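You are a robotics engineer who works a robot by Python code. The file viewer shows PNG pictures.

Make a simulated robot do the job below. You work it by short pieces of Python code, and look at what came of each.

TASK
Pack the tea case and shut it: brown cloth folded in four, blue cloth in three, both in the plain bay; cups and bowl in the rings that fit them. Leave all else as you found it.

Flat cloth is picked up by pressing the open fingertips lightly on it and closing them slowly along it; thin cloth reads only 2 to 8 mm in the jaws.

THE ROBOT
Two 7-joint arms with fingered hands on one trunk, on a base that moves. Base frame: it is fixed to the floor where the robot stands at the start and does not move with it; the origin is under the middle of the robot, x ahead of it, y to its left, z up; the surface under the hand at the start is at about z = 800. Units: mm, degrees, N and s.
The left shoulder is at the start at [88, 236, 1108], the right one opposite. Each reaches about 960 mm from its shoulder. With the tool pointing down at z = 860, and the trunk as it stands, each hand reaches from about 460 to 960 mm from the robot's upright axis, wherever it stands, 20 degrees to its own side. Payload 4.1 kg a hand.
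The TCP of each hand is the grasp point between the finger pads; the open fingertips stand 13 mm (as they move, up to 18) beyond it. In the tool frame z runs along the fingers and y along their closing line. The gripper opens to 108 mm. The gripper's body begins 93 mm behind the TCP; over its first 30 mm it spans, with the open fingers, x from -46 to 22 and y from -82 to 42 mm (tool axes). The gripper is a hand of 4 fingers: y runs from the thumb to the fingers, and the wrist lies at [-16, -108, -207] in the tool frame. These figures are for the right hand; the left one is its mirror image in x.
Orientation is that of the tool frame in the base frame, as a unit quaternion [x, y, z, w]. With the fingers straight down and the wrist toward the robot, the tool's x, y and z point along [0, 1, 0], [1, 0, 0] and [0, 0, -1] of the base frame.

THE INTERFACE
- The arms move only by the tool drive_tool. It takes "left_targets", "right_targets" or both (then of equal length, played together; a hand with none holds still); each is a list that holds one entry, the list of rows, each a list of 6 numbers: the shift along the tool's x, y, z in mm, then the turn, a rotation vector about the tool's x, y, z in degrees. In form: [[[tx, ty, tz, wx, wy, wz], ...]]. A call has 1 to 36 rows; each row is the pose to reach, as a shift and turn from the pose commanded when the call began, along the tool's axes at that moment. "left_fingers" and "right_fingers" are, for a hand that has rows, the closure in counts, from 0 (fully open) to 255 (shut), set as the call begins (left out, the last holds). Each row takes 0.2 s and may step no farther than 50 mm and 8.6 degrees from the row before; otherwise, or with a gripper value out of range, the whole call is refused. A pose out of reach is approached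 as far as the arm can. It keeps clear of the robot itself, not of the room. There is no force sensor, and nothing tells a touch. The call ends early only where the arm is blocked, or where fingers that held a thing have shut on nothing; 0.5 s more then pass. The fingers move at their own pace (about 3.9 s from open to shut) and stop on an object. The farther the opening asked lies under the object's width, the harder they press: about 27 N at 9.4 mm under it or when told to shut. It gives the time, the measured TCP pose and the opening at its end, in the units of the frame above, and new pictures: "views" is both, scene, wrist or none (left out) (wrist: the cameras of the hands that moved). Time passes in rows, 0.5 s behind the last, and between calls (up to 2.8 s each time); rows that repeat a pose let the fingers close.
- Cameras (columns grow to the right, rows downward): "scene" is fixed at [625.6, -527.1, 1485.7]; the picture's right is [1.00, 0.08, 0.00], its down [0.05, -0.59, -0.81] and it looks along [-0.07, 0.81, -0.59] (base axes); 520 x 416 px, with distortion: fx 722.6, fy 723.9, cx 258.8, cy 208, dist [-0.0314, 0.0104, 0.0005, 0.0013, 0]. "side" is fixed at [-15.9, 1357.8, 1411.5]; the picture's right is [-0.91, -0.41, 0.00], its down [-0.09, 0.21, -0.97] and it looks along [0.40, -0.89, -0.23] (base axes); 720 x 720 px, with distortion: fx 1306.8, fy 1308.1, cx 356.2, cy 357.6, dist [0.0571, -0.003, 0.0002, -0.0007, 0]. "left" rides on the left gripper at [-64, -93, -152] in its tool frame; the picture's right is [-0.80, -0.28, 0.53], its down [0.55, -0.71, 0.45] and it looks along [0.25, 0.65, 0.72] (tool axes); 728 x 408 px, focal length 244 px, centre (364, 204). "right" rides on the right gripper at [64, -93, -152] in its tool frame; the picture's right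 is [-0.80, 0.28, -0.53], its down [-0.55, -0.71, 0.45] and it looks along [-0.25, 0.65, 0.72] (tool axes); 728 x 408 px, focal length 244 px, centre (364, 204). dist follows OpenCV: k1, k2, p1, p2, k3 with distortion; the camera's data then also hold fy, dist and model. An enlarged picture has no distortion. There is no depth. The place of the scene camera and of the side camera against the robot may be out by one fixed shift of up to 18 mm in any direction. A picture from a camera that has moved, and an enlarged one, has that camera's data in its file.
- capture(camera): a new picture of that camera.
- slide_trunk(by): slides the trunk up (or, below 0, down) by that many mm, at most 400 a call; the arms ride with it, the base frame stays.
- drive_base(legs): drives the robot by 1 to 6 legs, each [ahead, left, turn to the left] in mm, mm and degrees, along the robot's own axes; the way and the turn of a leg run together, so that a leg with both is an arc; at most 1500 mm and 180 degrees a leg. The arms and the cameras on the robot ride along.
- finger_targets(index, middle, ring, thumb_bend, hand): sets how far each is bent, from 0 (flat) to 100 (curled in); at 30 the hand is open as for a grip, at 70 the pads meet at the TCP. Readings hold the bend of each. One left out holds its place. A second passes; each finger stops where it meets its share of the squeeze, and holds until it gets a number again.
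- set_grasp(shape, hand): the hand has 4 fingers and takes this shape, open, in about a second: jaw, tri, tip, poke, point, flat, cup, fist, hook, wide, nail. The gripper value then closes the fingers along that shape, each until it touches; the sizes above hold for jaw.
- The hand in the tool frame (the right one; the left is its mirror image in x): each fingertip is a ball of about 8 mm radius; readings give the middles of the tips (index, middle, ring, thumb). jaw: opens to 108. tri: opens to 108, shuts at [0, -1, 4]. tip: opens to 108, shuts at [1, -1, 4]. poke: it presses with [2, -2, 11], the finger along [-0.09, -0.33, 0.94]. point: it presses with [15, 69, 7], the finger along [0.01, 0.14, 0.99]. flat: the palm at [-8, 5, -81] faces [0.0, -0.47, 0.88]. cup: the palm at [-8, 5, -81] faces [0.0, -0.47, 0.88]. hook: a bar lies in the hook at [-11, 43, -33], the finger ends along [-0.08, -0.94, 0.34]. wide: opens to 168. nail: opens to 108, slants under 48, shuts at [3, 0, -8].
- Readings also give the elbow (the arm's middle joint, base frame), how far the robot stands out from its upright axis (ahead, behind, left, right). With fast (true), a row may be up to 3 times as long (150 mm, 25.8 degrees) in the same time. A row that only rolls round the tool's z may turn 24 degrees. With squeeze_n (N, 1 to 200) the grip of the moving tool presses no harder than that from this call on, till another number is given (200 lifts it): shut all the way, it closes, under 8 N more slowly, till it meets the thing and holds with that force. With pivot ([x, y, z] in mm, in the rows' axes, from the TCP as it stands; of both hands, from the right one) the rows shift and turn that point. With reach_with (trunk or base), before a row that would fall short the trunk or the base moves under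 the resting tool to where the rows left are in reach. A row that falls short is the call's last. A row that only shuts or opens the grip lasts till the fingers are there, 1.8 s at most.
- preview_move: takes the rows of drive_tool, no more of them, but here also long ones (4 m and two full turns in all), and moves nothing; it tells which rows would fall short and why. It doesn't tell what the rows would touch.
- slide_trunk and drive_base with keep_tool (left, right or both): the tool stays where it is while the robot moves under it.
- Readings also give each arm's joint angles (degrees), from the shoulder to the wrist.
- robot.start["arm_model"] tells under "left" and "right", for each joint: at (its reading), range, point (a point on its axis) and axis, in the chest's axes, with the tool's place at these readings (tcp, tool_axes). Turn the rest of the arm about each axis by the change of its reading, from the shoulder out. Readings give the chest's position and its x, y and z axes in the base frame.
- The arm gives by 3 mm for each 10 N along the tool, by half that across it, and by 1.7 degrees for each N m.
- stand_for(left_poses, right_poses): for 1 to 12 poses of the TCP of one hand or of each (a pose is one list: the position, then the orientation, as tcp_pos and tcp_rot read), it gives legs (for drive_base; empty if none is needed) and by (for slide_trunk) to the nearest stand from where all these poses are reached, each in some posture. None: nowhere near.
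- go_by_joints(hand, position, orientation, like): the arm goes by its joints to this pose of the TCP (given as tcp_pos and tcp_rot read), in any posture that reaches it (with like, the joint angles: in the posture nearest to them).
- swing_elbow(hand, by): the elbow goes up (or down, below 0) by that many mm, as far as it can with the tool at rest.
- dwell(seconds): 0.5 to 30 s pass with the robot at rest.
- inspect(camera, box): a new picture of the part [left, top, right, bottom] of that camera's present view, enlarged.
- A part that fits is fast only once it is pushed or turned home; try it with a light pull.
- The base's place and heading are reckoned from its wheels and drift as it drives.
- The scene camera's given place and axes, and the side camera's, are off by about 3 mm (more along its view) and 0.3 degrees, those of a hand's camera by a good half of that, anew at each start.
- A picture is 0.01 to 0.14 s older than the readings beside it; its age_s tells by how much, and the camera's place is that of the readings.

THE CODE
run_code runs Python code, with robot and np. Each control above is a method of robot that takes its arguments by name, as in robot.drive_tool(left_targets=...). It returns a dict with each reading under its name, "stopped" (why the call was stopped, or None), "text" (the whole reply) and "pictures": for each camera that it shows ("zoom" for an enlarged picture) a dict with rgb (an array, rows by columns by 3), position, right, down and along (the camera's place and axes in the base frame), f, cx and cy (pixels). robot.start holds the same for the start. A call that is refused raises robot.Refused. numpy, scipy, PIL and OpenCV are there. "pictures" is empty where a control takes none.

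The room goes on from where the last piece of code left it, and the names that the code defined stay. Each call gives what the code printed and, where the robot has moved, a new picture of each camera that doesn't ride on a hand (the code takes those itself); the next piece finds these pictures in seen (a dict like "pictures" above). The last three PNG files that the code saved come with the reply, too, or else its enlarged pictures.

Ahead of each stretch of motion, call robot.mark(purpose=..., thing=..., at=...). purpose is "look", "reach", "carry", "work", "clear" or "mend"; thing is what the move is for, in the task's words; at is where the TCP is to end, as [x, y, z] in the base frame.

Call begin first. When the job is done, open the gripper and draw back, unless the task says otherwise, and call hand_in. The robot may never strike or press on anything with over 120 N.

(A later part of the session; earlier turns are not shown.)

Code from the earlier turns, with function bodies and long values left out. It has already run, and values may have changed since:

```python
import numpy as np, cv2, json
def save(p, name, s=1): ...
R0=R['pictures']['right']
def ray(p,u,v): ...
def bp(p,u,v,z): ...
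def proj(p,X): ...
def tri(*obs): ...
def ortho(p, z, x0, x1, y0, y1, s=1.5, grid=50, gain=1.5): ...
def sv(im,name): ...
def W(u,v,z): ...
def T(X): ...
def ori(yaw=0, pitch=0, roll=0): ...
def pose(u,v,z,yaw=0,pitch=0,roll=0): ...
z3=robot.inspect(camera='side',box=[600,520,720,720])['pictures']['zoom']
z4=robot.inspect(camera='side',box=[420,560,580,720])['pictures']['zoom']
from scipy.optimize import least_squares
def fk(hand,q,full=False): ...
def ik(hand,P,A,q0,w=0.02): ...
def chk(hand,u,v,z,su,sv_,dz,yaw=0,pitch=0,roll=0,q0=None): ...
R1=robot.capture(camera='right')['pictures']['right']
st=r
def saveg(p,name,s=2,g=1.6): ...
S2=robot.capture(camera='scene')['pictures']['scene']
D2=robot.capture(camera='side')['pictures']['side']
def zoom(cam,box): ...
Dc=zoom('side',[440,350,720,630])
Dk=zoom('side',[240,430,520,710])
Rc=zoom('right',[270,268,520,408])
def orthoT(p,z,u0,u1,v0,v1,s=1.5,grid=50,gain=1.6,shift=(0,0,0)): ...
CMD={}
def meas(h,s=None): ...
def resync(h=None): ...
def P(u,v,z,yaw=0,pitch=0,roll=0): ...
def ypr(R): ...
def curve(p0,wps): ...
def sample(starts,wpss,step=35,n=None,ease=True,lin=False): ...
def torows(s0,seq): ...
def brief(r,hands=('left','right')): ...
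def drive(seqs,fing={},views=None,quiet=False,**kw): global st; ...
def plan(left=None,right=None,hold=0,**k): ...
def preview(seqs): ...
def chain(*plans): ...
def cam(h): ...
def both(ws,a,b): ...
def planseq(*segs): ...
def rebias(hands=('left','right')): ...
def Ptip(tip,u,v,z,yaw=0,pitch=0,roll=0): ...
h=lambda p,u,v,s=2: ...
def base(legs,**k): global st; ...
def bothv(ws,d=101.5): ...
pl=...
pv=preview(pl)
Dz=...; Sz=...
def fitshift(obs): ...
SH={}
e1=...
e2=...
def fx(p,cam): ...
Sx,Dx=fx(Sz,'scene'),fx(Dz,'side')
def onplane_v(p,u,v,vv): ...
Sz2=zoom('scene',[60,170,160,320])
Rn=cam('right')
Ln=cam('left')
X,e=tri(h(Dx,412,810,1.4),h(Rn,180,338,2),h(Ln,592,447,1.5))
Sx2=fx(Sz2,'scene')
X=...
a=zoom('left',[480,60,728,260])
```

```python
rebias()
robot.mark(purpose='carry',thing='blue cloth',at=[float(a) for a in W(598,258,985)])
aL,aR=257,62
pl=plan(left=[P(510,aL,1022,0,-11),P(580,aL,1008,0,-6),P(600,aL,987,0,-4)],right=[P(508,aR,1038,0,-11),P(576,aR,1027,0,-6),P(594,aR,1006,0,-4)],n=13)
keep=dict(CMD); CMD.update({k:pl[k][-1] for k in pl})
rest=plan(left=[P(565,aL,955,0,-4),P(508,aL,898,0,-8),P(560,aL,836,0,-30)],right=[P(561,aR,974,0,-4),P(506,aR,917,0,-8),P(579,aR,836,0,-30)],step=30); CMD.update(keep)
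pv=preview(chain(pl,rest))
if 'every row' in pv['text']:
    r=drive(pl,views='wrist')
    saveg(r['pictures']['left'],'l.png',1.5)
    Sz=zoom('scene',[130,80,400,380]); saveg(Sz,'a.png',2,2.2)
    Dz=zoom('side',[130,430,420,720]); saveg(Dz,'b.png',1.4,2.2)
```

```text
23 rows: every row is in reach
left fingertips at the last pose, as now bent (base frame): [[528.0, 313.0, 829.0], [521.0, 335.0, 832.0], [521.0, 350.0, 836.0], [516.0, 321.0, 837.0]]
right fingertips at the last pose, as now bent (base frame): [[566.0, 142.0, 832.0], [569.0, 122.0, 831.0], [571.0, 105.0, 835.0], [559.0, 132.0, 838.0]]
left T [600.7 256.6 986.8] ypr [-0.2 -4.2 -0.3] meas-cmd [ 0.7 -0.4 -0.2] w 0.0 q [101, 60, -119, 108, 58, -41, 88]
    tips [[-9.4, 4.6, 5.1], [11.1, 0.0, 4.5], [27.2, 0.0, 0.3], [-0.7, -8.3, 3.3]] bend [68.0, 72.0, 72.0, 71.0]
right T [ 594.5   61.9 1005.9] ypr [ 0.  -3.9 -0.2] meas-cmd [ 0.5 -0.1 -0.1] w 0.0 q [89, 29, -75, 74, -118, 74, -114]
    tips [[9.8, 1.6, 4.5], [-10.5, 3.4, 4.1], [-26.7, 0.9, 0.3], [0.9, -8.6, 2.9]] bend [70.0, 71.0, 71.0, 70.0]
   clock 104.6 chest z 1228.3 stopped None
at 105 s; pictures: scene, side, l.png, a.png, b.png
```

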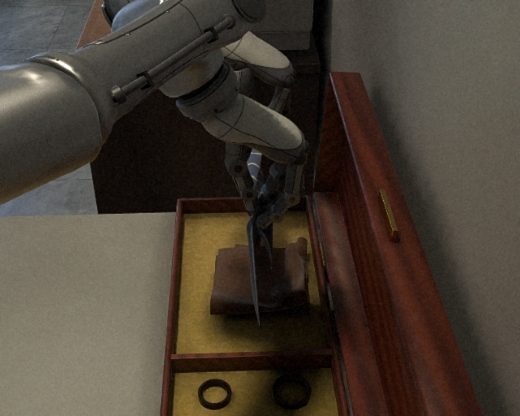

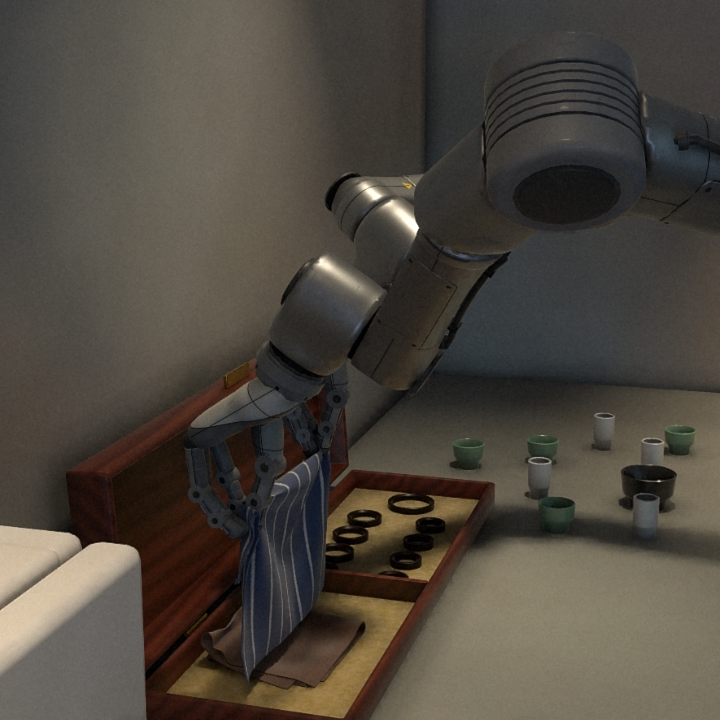

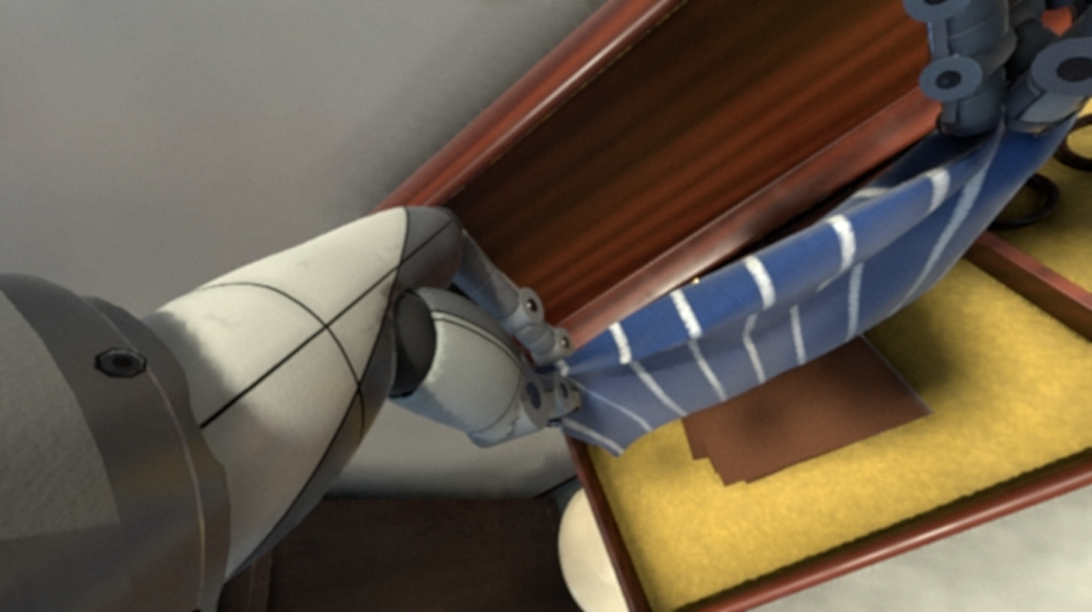

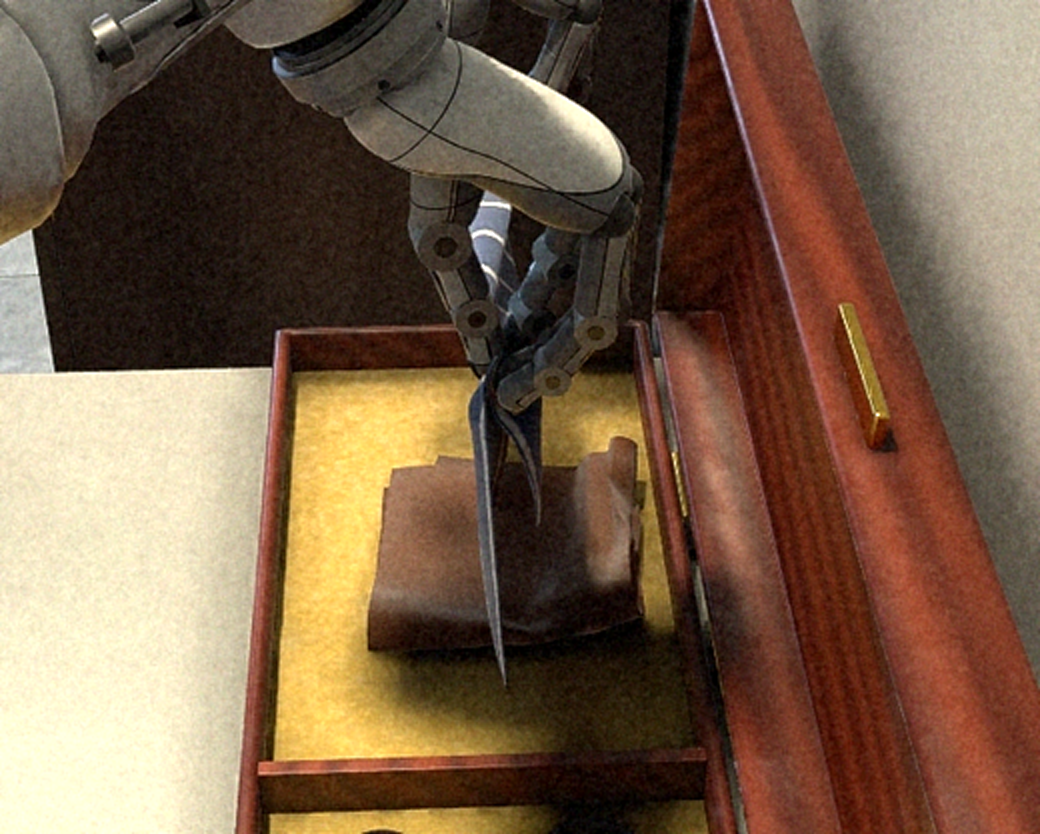

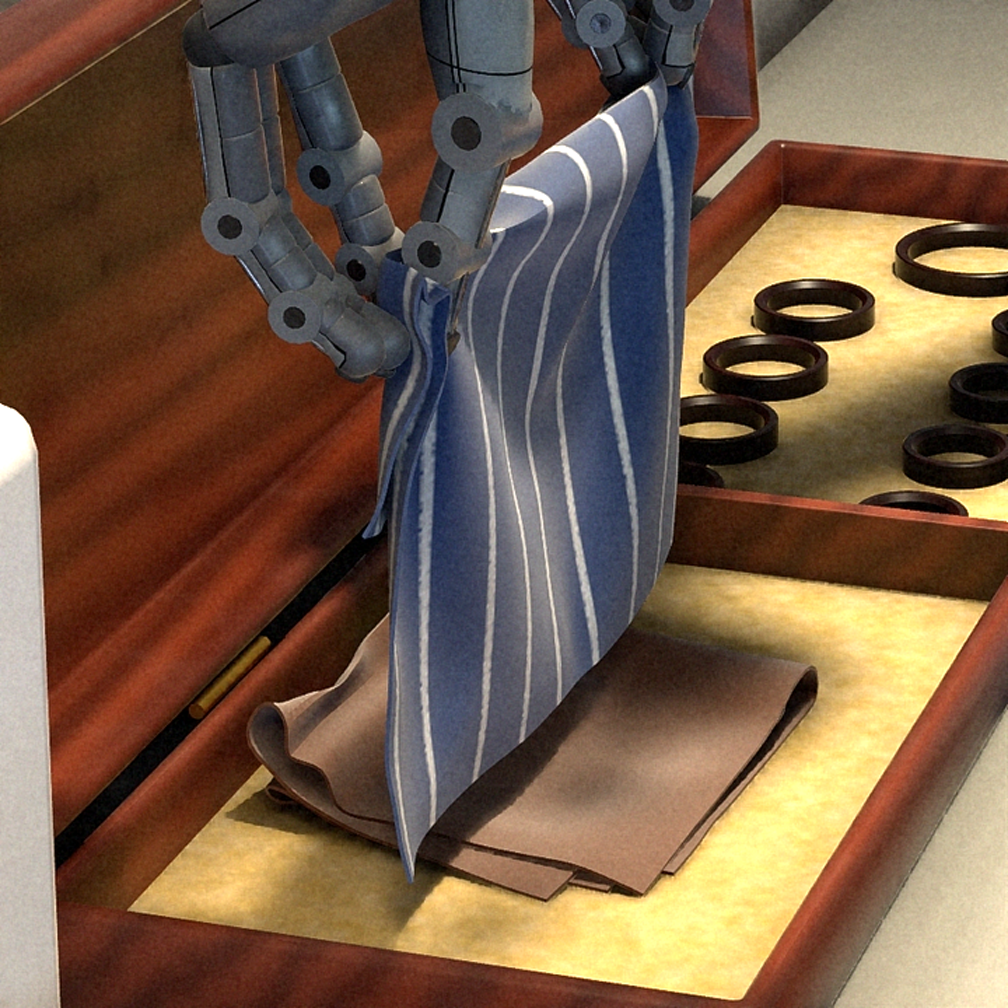

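```python
Sx,Dx=fx(Sz,'scene'),fx(Dz,'side'); Ln=r['pictures']['left']
X,e=tri(h(Dx,412,882,1.4),h(Ln,617,457,1.5)); print('left long',T(X).round(),e)
print('right long',[onplane_v(*h(Sx,506,684,2),vv) for vv in (35,42,50)])
robot.mark(purpose='work',thing='blue cloth',at=[float(a) for a in W(510,257,900)])
pl=plan(left=[P(582,aL,973,0,-3),P(550,aL,950,0,-2),P(525,aL,923,0,-2),P(512,aL,902,0,-4)],right=[P(576,aR,992,0,-3),P(545,aR,969,0,-2),P(521,aR,942,0,-2),P(509,aR,921,0,-4)],n=11)
r=drive(pl,views='wrist')
saveg(r['pictures']['left'],'l.png',1.5)
Sz=zoom('scene',[130,130,360,380]); saveg(Sz,'a.png',2,2.2)
Dz=zoom('side',[160,460,420,720]); saveg(Dz,'b.png',1.4,2.2)
```

```text
left long [587. 287. 835.] [2.6, 2.6]
right long [array([594.1,  35. , 843.3]), array([594.4,  42. , 836.2]), array([594.7,  50. , 828.2])]
left T [511.9 256.7 901.2] ypr [-0.1 -4.  -0.2] meas-cmd [-0.1 -0.3 -0.8] w 0.0 q [90, 64, -120, 120, 34, -48, 105]
    tips [[-9.4, 4.6, 5.1], [11.1, 0.0, 4.5], [27.2, 0.0, 0.3], [-0.7, -8.3, 3.3]] bend [68.0, 72.0, 72.0, 71.0]
right T [509.1  61.3 920.9] ypr [ 0.  -3.8 -0.3] meas-cmd [ 0.1 -0.7 -0.1] w 0.0 q [83, 30, -80, 90, -127, 76, -97]
    tips [[9.8, 1.6, 4.5], [-10.5, 3.4, 4.1], [-26.7, 0.9, 0.3], [0.9, -8.6, 2.9]] bend [70.0, 71.0, 71.0, 70.0]
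   clock 107.9 chest z 1227.4 stopped None
at 108 s; pictures: scene, side, l.png, a.png, b.png
```

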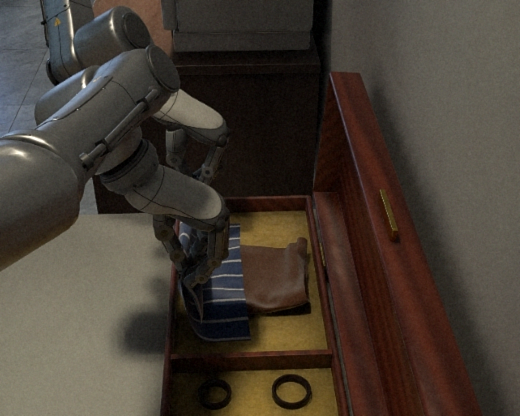

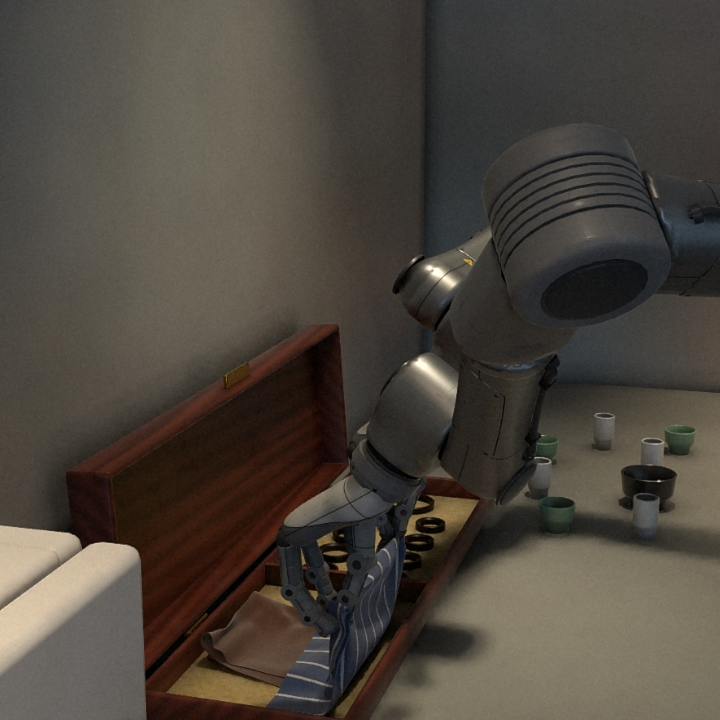

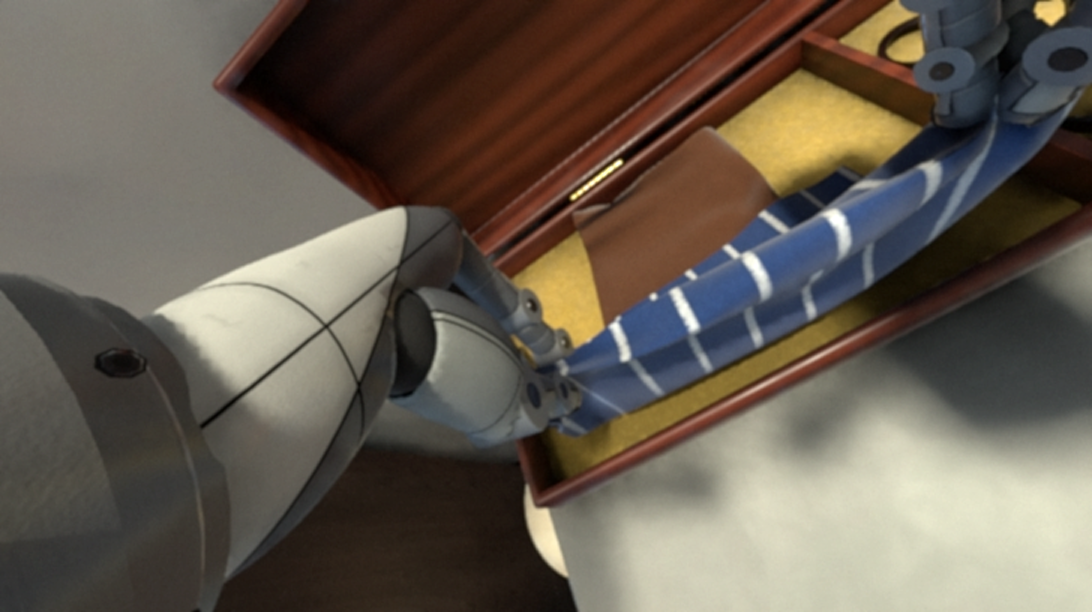

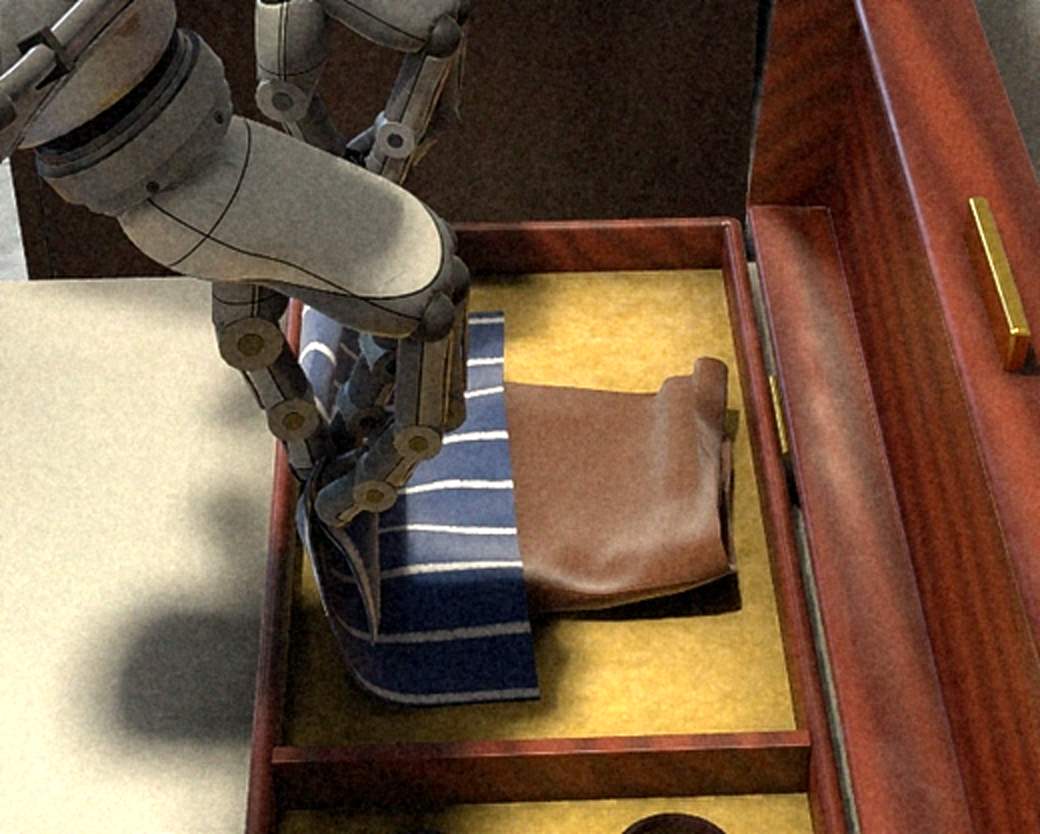

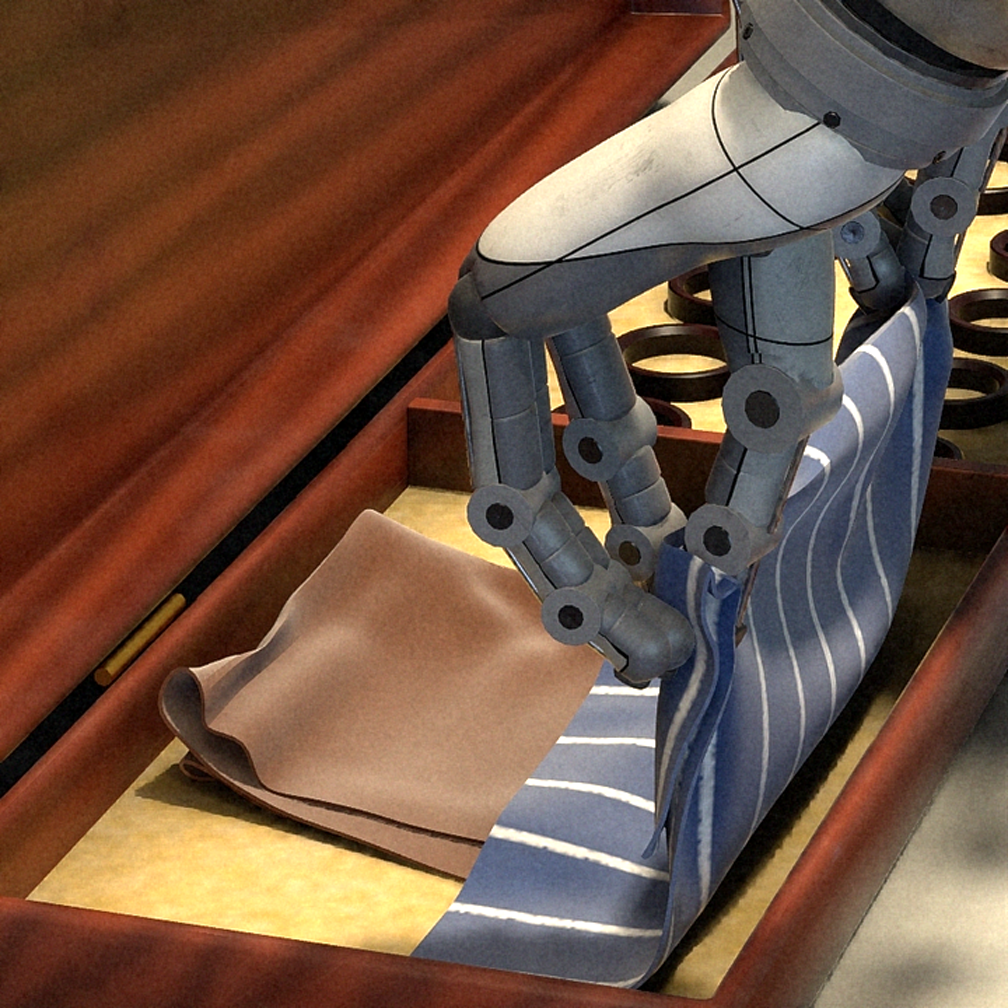

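```python
Sx,Dx=fx(Sz,'scene'),fx(Dz,'side'); Ln=r['pictures']['left']; Rn=r['pictures']['right']
print('C right corner',T(bp(*h(Sx,539,697,2),810)).round(1),T(bp(*h(Ln,843,168,1.5),810)).round(1))
print('C left corner',T(bp(*h(Sx,503,312,2),810)).round(1))
print('flap right',onplane_v(*h(Sx,376,645,2),40),'flap left',onplane_v(*h(Dx,646,857,1.4),281))
print('bay floor corners',[T(bp(*h(Sx,a,b,2),808)).round(1) for a,b in [(725,268),(290,745),(793,728)]])
```

```text
C right corner [582.8  45.6 810. ] [580.3  44.9 810. ]
C left corner [573.6 288.6 810. ]
flap right [522.7  40.  845.7] flap left [509.6 281.  846.1]
bay floor corners [array([679.6, 321.6, 808. ]), array([489.2,  26.8, 808. ]), array([677.9,  27.9, 808. ])]
at 108 s; pictures: none, as the robot has not moved
```

```python
robot.mark(purpose='work',thing='blue cloth',at=[float(a) for a in W(552,258,833)])
pl=plan(left=[P(511,aL,884,0,-14),P(515,aL,868,0,-22),P(528,aL+1,858,0,-27),P(544,aL+1,845,0,-32),P(553,aL+2,833,0,-35)],
        right=[P(509,aR,903,0,-14),P(515,aR+1,886,0,-22),P(538,aR+1,875,0,-27),P(565,aR+2,855,0,-32),P(581,aR+3,833,0,-35)],n=14)
pv=preview(pl)
if 'every row' in pv['text']:
    r=drive(pl,views='wrist')
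    saveg(r['pictures']['left'],'l.png',1.5);saveg(r['pictures']['right'],'r.png',1.5)
    Sz=zoom('scene',[150,240,300,380]); saveg(Sz,'a.png',2,2.5)
```

```text
14 rows: every row is in reach
left fingertips at the last pose, as now bent (base frame): [[520.0, 314.0, 826.0], [514.0, 336.0, 829.0], [514.0, 351.0, 833.0], [509.0, 322.0, 835.0]]
right fingertips at the last pose, as now bent (base frame): [[567.0, 145.0, 829.0], [570.0, 125.0, 828.0], [572.0, 108.0, 832.0], [561.0, 135.0, 835.0]]
left T [553.4 258.4 832.4] ypr [ -0.1 -34.9  -0.3] meas-cmd [ 0.4 -0.6 -0.6] w 0.0 q [88, 45, -115, 83, 102, -49, 51]
    tips [[-9.4, 4.6, 5.1], [11.1, 0.0, 4.5], [27.2, 0.0, 0.3], [-0.7, -8.3, 3.3]] bend [68.0, 72.0, 72.0, 71.0]
right T [581.2  64.3 833.7] ypr [  0.2 -35.1   0.2] meas-cmd [ 0.2 -0.7  0.7] w 0.0 q [77, 8, -72, 24, -99, 75, -150]
    tips [[9.8, 1.6, 4.5], [-8.6, 3.2, 4.3], [-26.7, 0.9, 0.3], [0.9, -8.6, 2.9]] bend [70.0, 71.0, 71.0, 70.0]
   clock 112.2 chest z 1228.5 stopped None
at 112 s; pictures: scene, side, l.png, r.png, a.png
```

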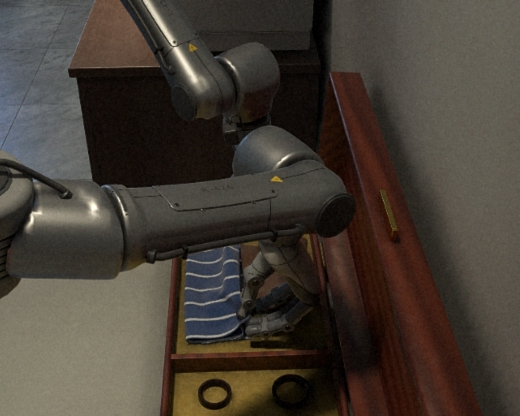

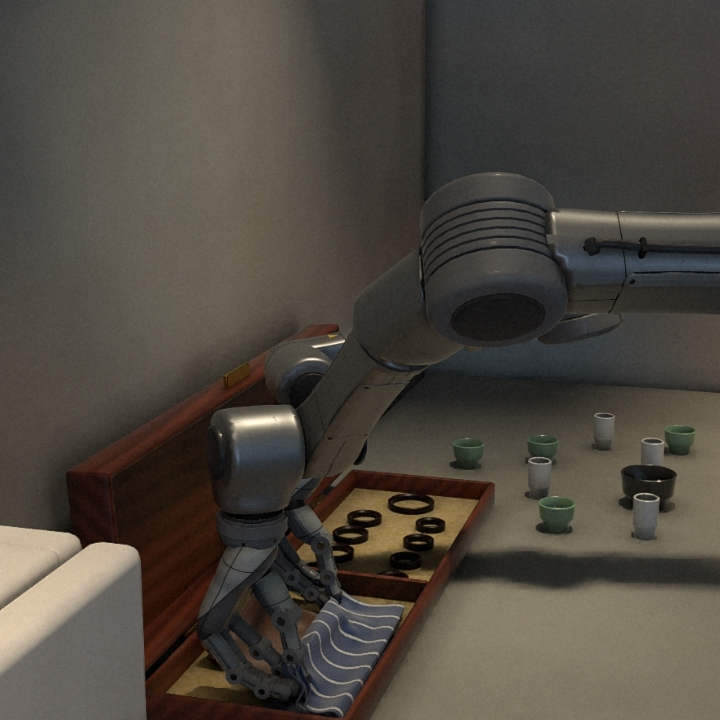

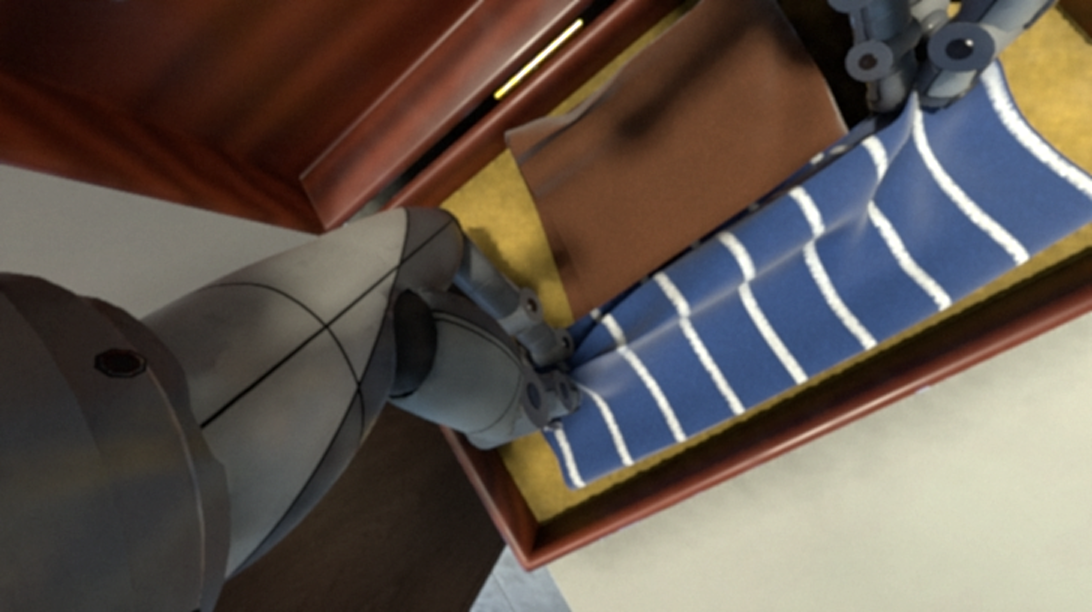

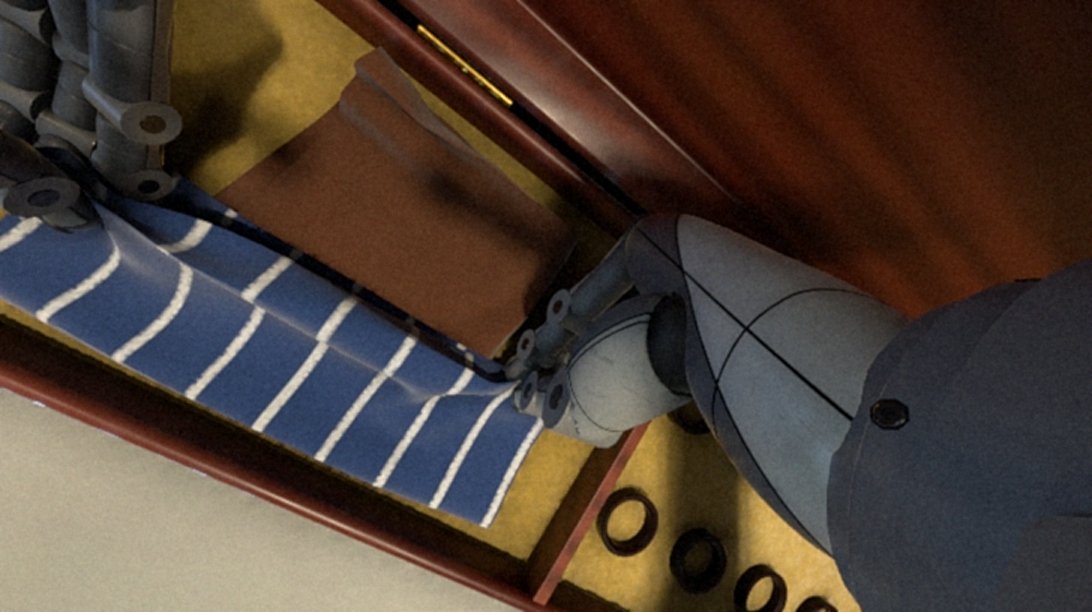

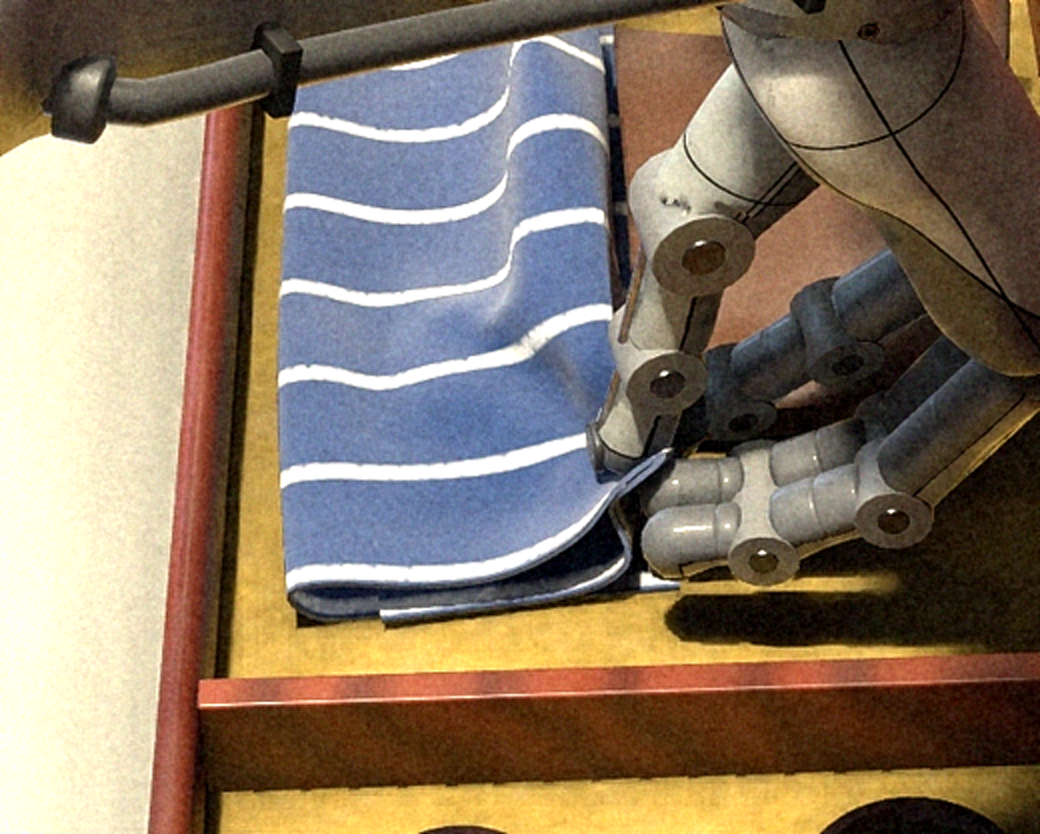

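```python
robot.mark(purpose='clear',thing='blue cloth',at=[float(a) for a in W(550,262,925)])
pl=planseq(dict(left=[P(563,259,838,0,-28)],right=[P(588,65,838,0,-28)],n=5,ease=False),dict(left=[P(568,260,870,0,-22),P(550,262,925,0,-14)],right=[P(588,62,870,0,-22),P(550,40,925,0,-14)],n=6))
r=drive(pl,{'left':170,'right':170},views='wrist')
saveg(r['pictures']['left'],'l.png',1.5)
Sz=zoom('scene',[150,190,340,380]); saveg(Sz,'a.png',2,2.2)
Dz=zoom('side',[170,520,420,720]); saveg(Dz,'b.png',1.4,2.2)
```

```text
left T [550.6 261.5 924.2] ypr [ -0.2 -13.9  -0.4] meas-cmd [ 0.6 -0.5 -0.8] w 35.9 q [99, 59, -122, 109, 64, -40, 85]
    tips [[-7.4, 25.4, 4.7], [10.1, 25.8, 3.8], [28.3, 25.7, 0.7], [2.1, -26.0, 2.5]] bend [56.0, 57.0, 57.0, 57.0]
right T [549.9  39.9 925.3] ypr [ -0.1 -14.1  -0. ] meas-cmd [-0.1 -0.1  0.3] w 35.6 q [83, 30, -79, 75, -112, 72, -115]
    tips [[8.6, 26.0, 5.4], [-10.2, 25.8, 3.8], [-27.4, 26.2, 0.3], [-2.2, -26.0, 3.3]] bend [56.0, 56.0, 57.0, 57.0]
   clock 115.5 chest z 1228.1 stopped None
at 116 s; pictures: scene, side, l.png, a.png, b.png
```

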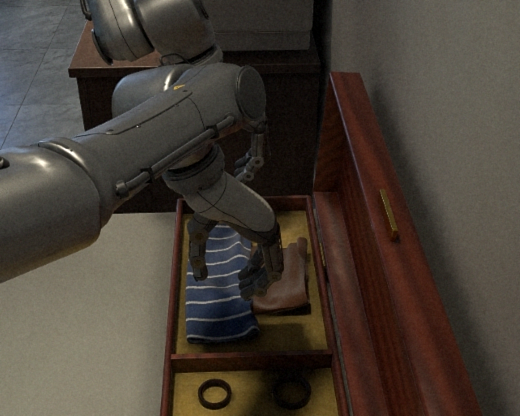

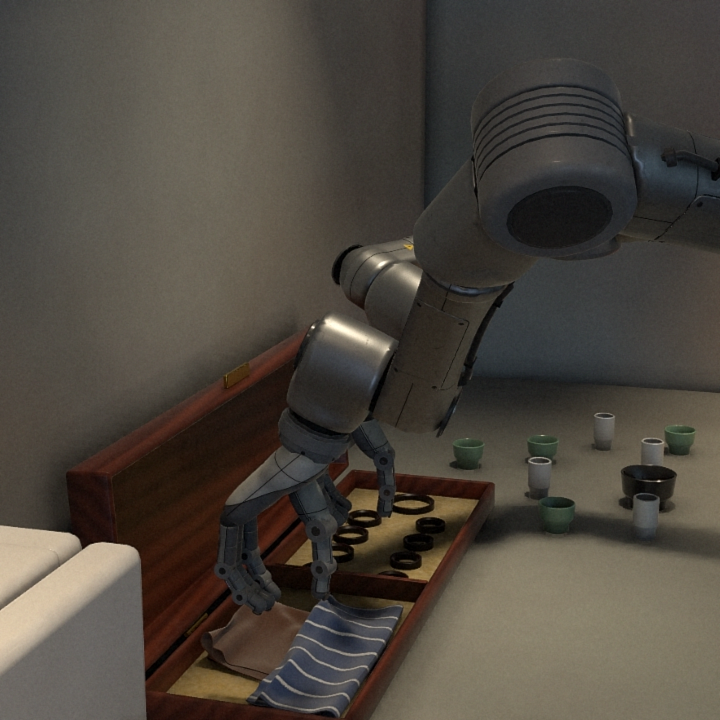

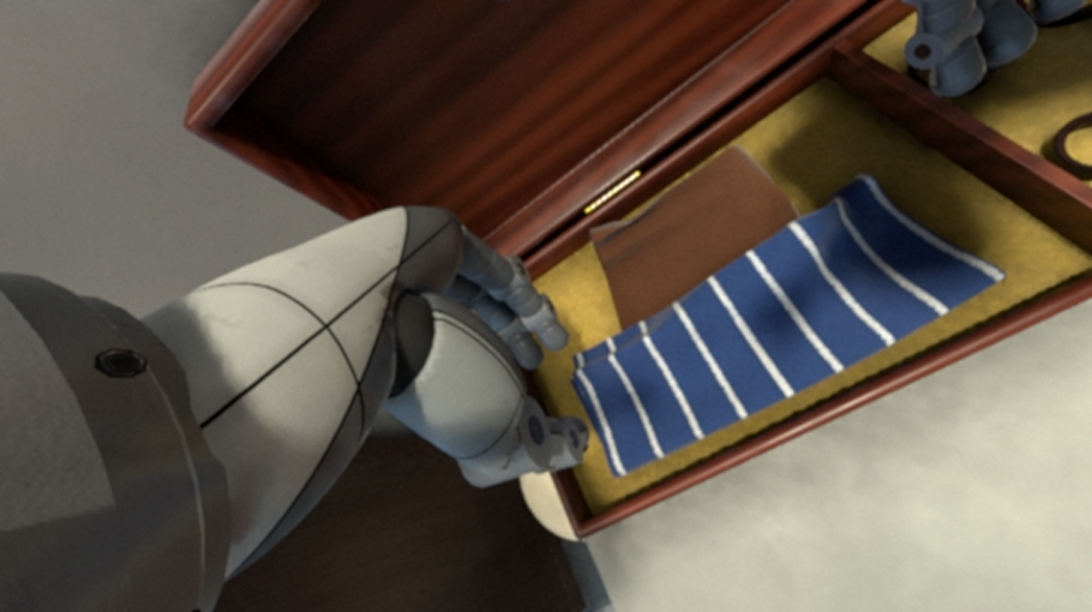

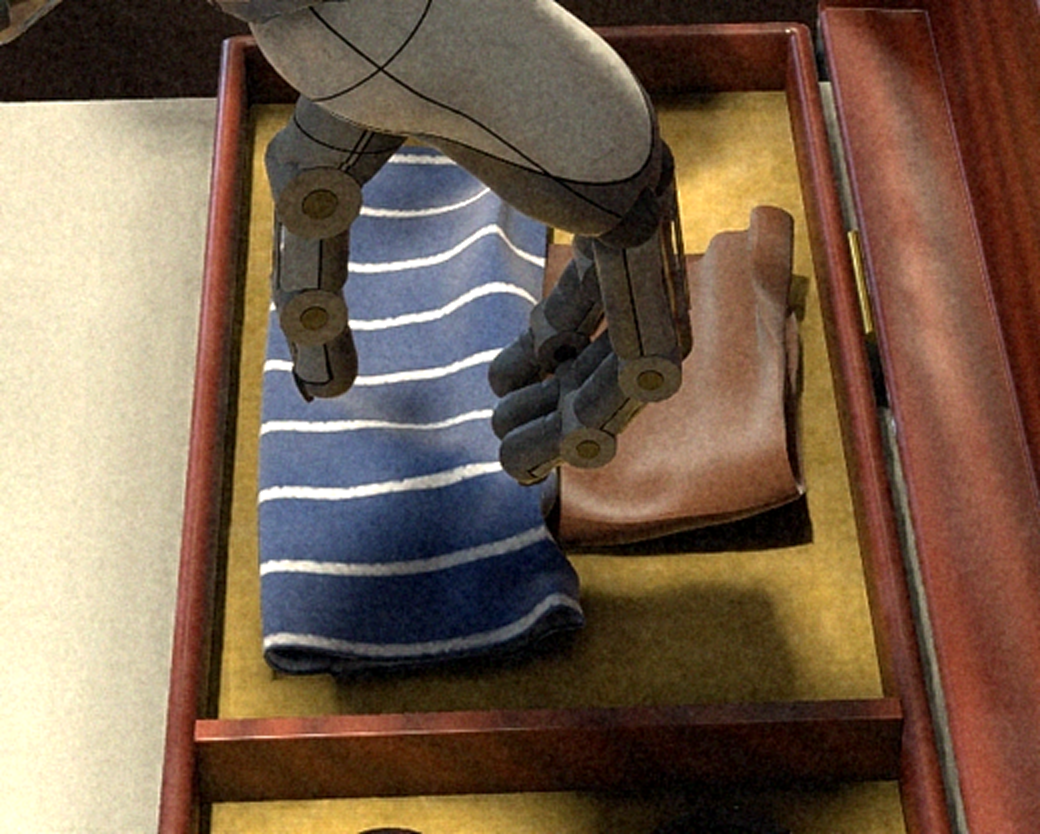

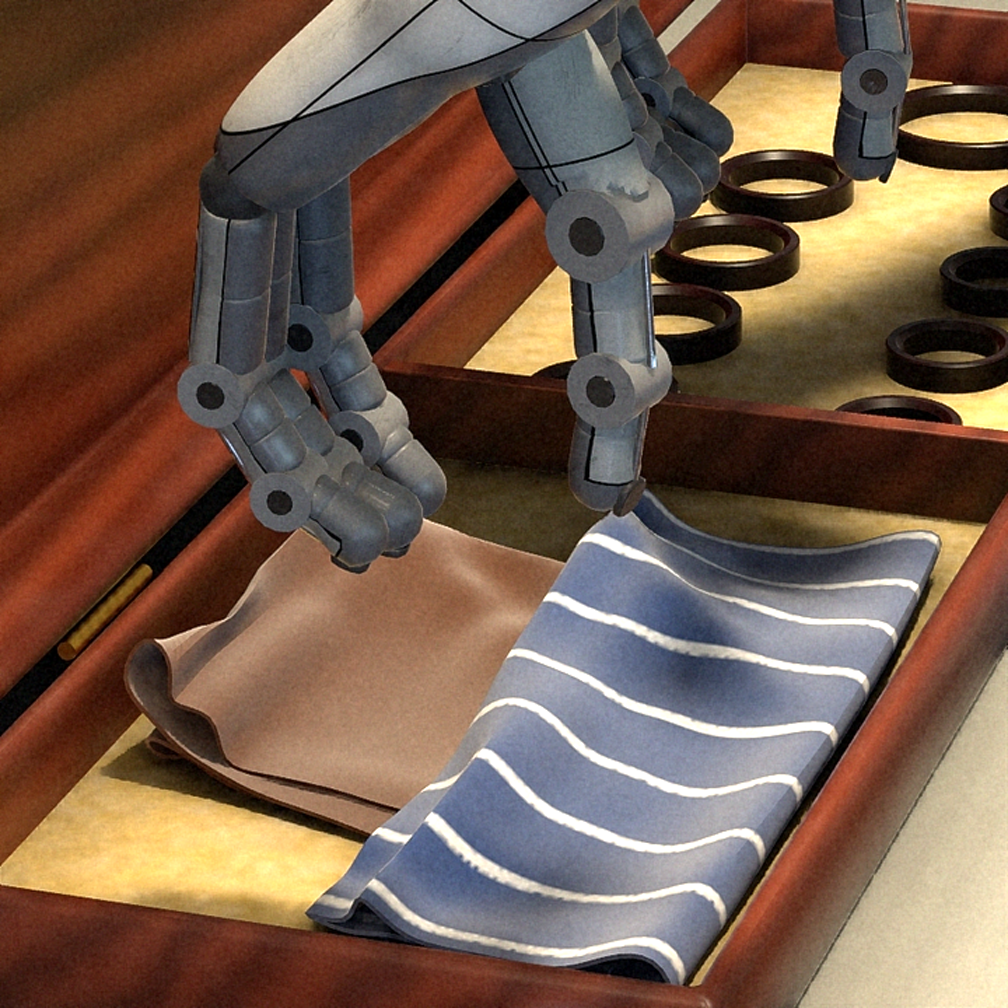

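```python
Ln=r['pictures']['left']; Rn=r['pictures']['right']
a=orthoT(Ln,818,470,700,-10,340,2.5,grid=25); b=orthoT(Rn,818,470,700,-10,340,2.5,grid=25)
sv(np.vstack([a,b]),'o1.png')
Sx,Dx=fx(Sz,'scene'),fx(Dz,'side')
X,e=tri(h(Sx,772,207,2),h(Dx,148,640,1.4)); print('brown curl',T(X).round(),e)
X,e=tri(h(Sx,805,491,2),h(Ln,735,146,1.5)); print('brown far right corner',T(X).round(),e)
a=zoom('scene',[178,295,270,360]); saveg(a,'a.png',2,3.2)
```

```text
brown curl [661. 209. 843.] [0.6, 0.6]
brown far right corner [661.  87. 832.] [0.8, 0.8]
at 116 s; pictures: o1.png, a.png
```

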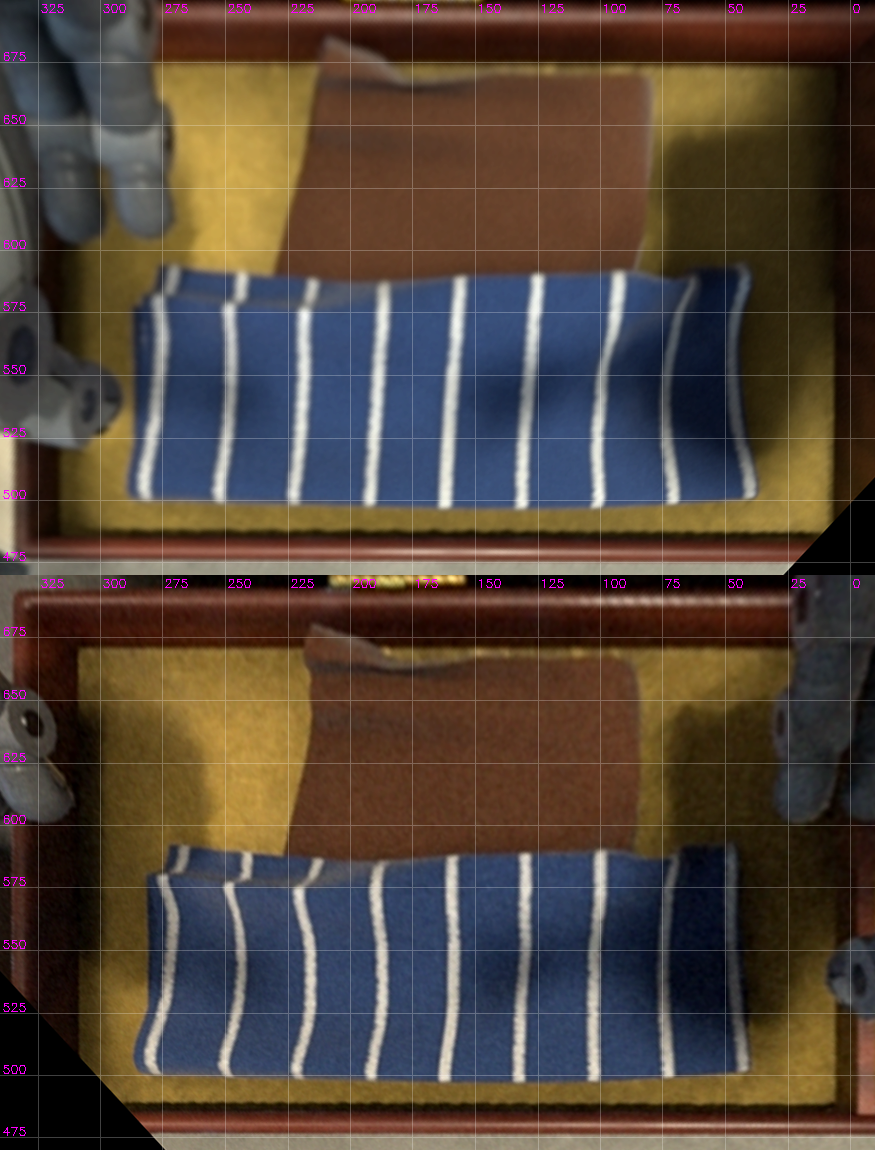

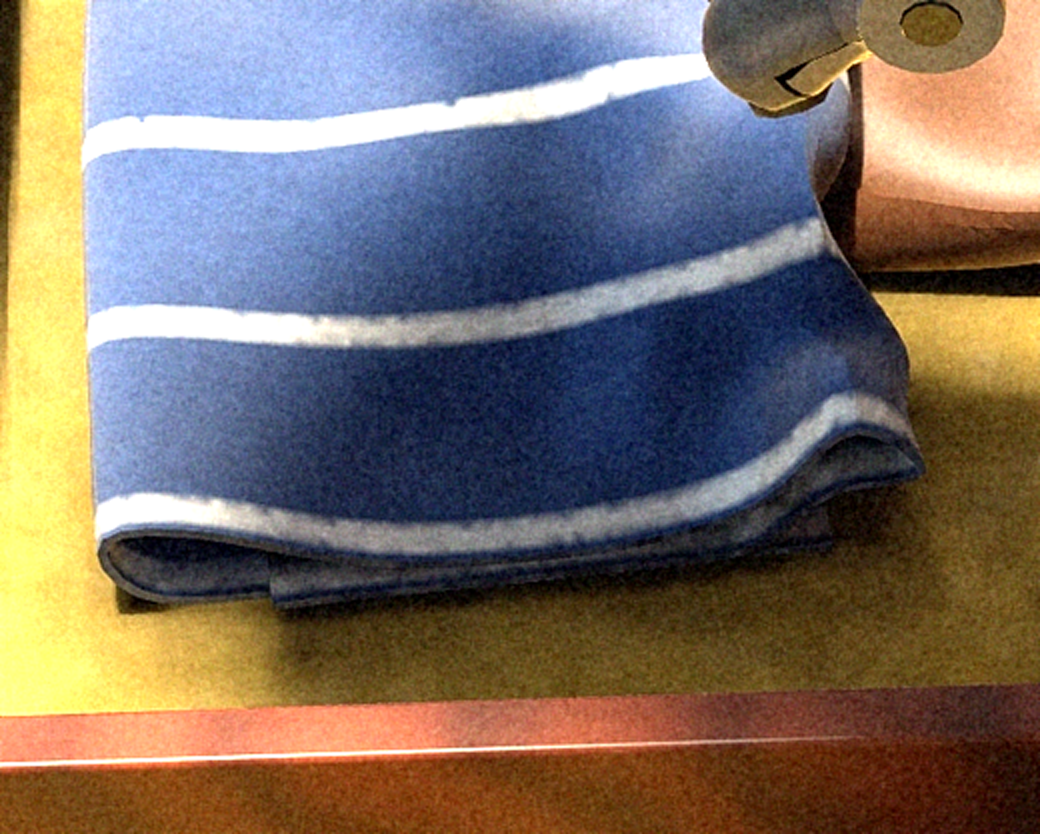

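```python
Dcx=fx(Dc,'side'); Dkx=fx(Dk,'side'); D2x=fx(D2,'side')
for nm,o in [('G3',[h(Dcx,482,629,1.6),h(R1,502,732),h(R0,537,739)]),('G2',[h(Dcx,424,367,1.6),h(Rc,908,393),h(R1,760,727)]),('W4',[h(Dcx,850,604,1.6),h(Rc,290,600)]),('W1',[h(Dcx,677,269,1.6),h(Rc,1083,674)]),('W3',[h(Dcx,875,375,1.6),h(Rc,857,805)]),('B',[h(Dcx,859,505,1.6),h(Rc,568,705)])]:
    X,e=tri(*o); print(nm,T(X).round(1),e)
print('wall corner',T(bp(D2x,425,374,800)).round(),T(bp(D2x,690,389,800)).round())
```

```text
G3 [ 384.4 -296.6  836.9] [0.6, 0.8, 0.3]
G2 [ 446.3 -579.8  836. ] [2.0, 4.5, 3.3]
W4 [ 269.4 -307.3  853.2] [1.5, 1.5]
W1 [ 366.  -689.7  850.7] [2.9, 2.9]
W3 [ 283.  -565.5  852.2] [1.2, 1.2]
B [ 275.9 -428.9  846.8] [2.2, 2.2]
wall corner [  756. -1072.   800.] [  257. -1105.   800.]
at 116 s; pictures: none, as the robot has not moved
```

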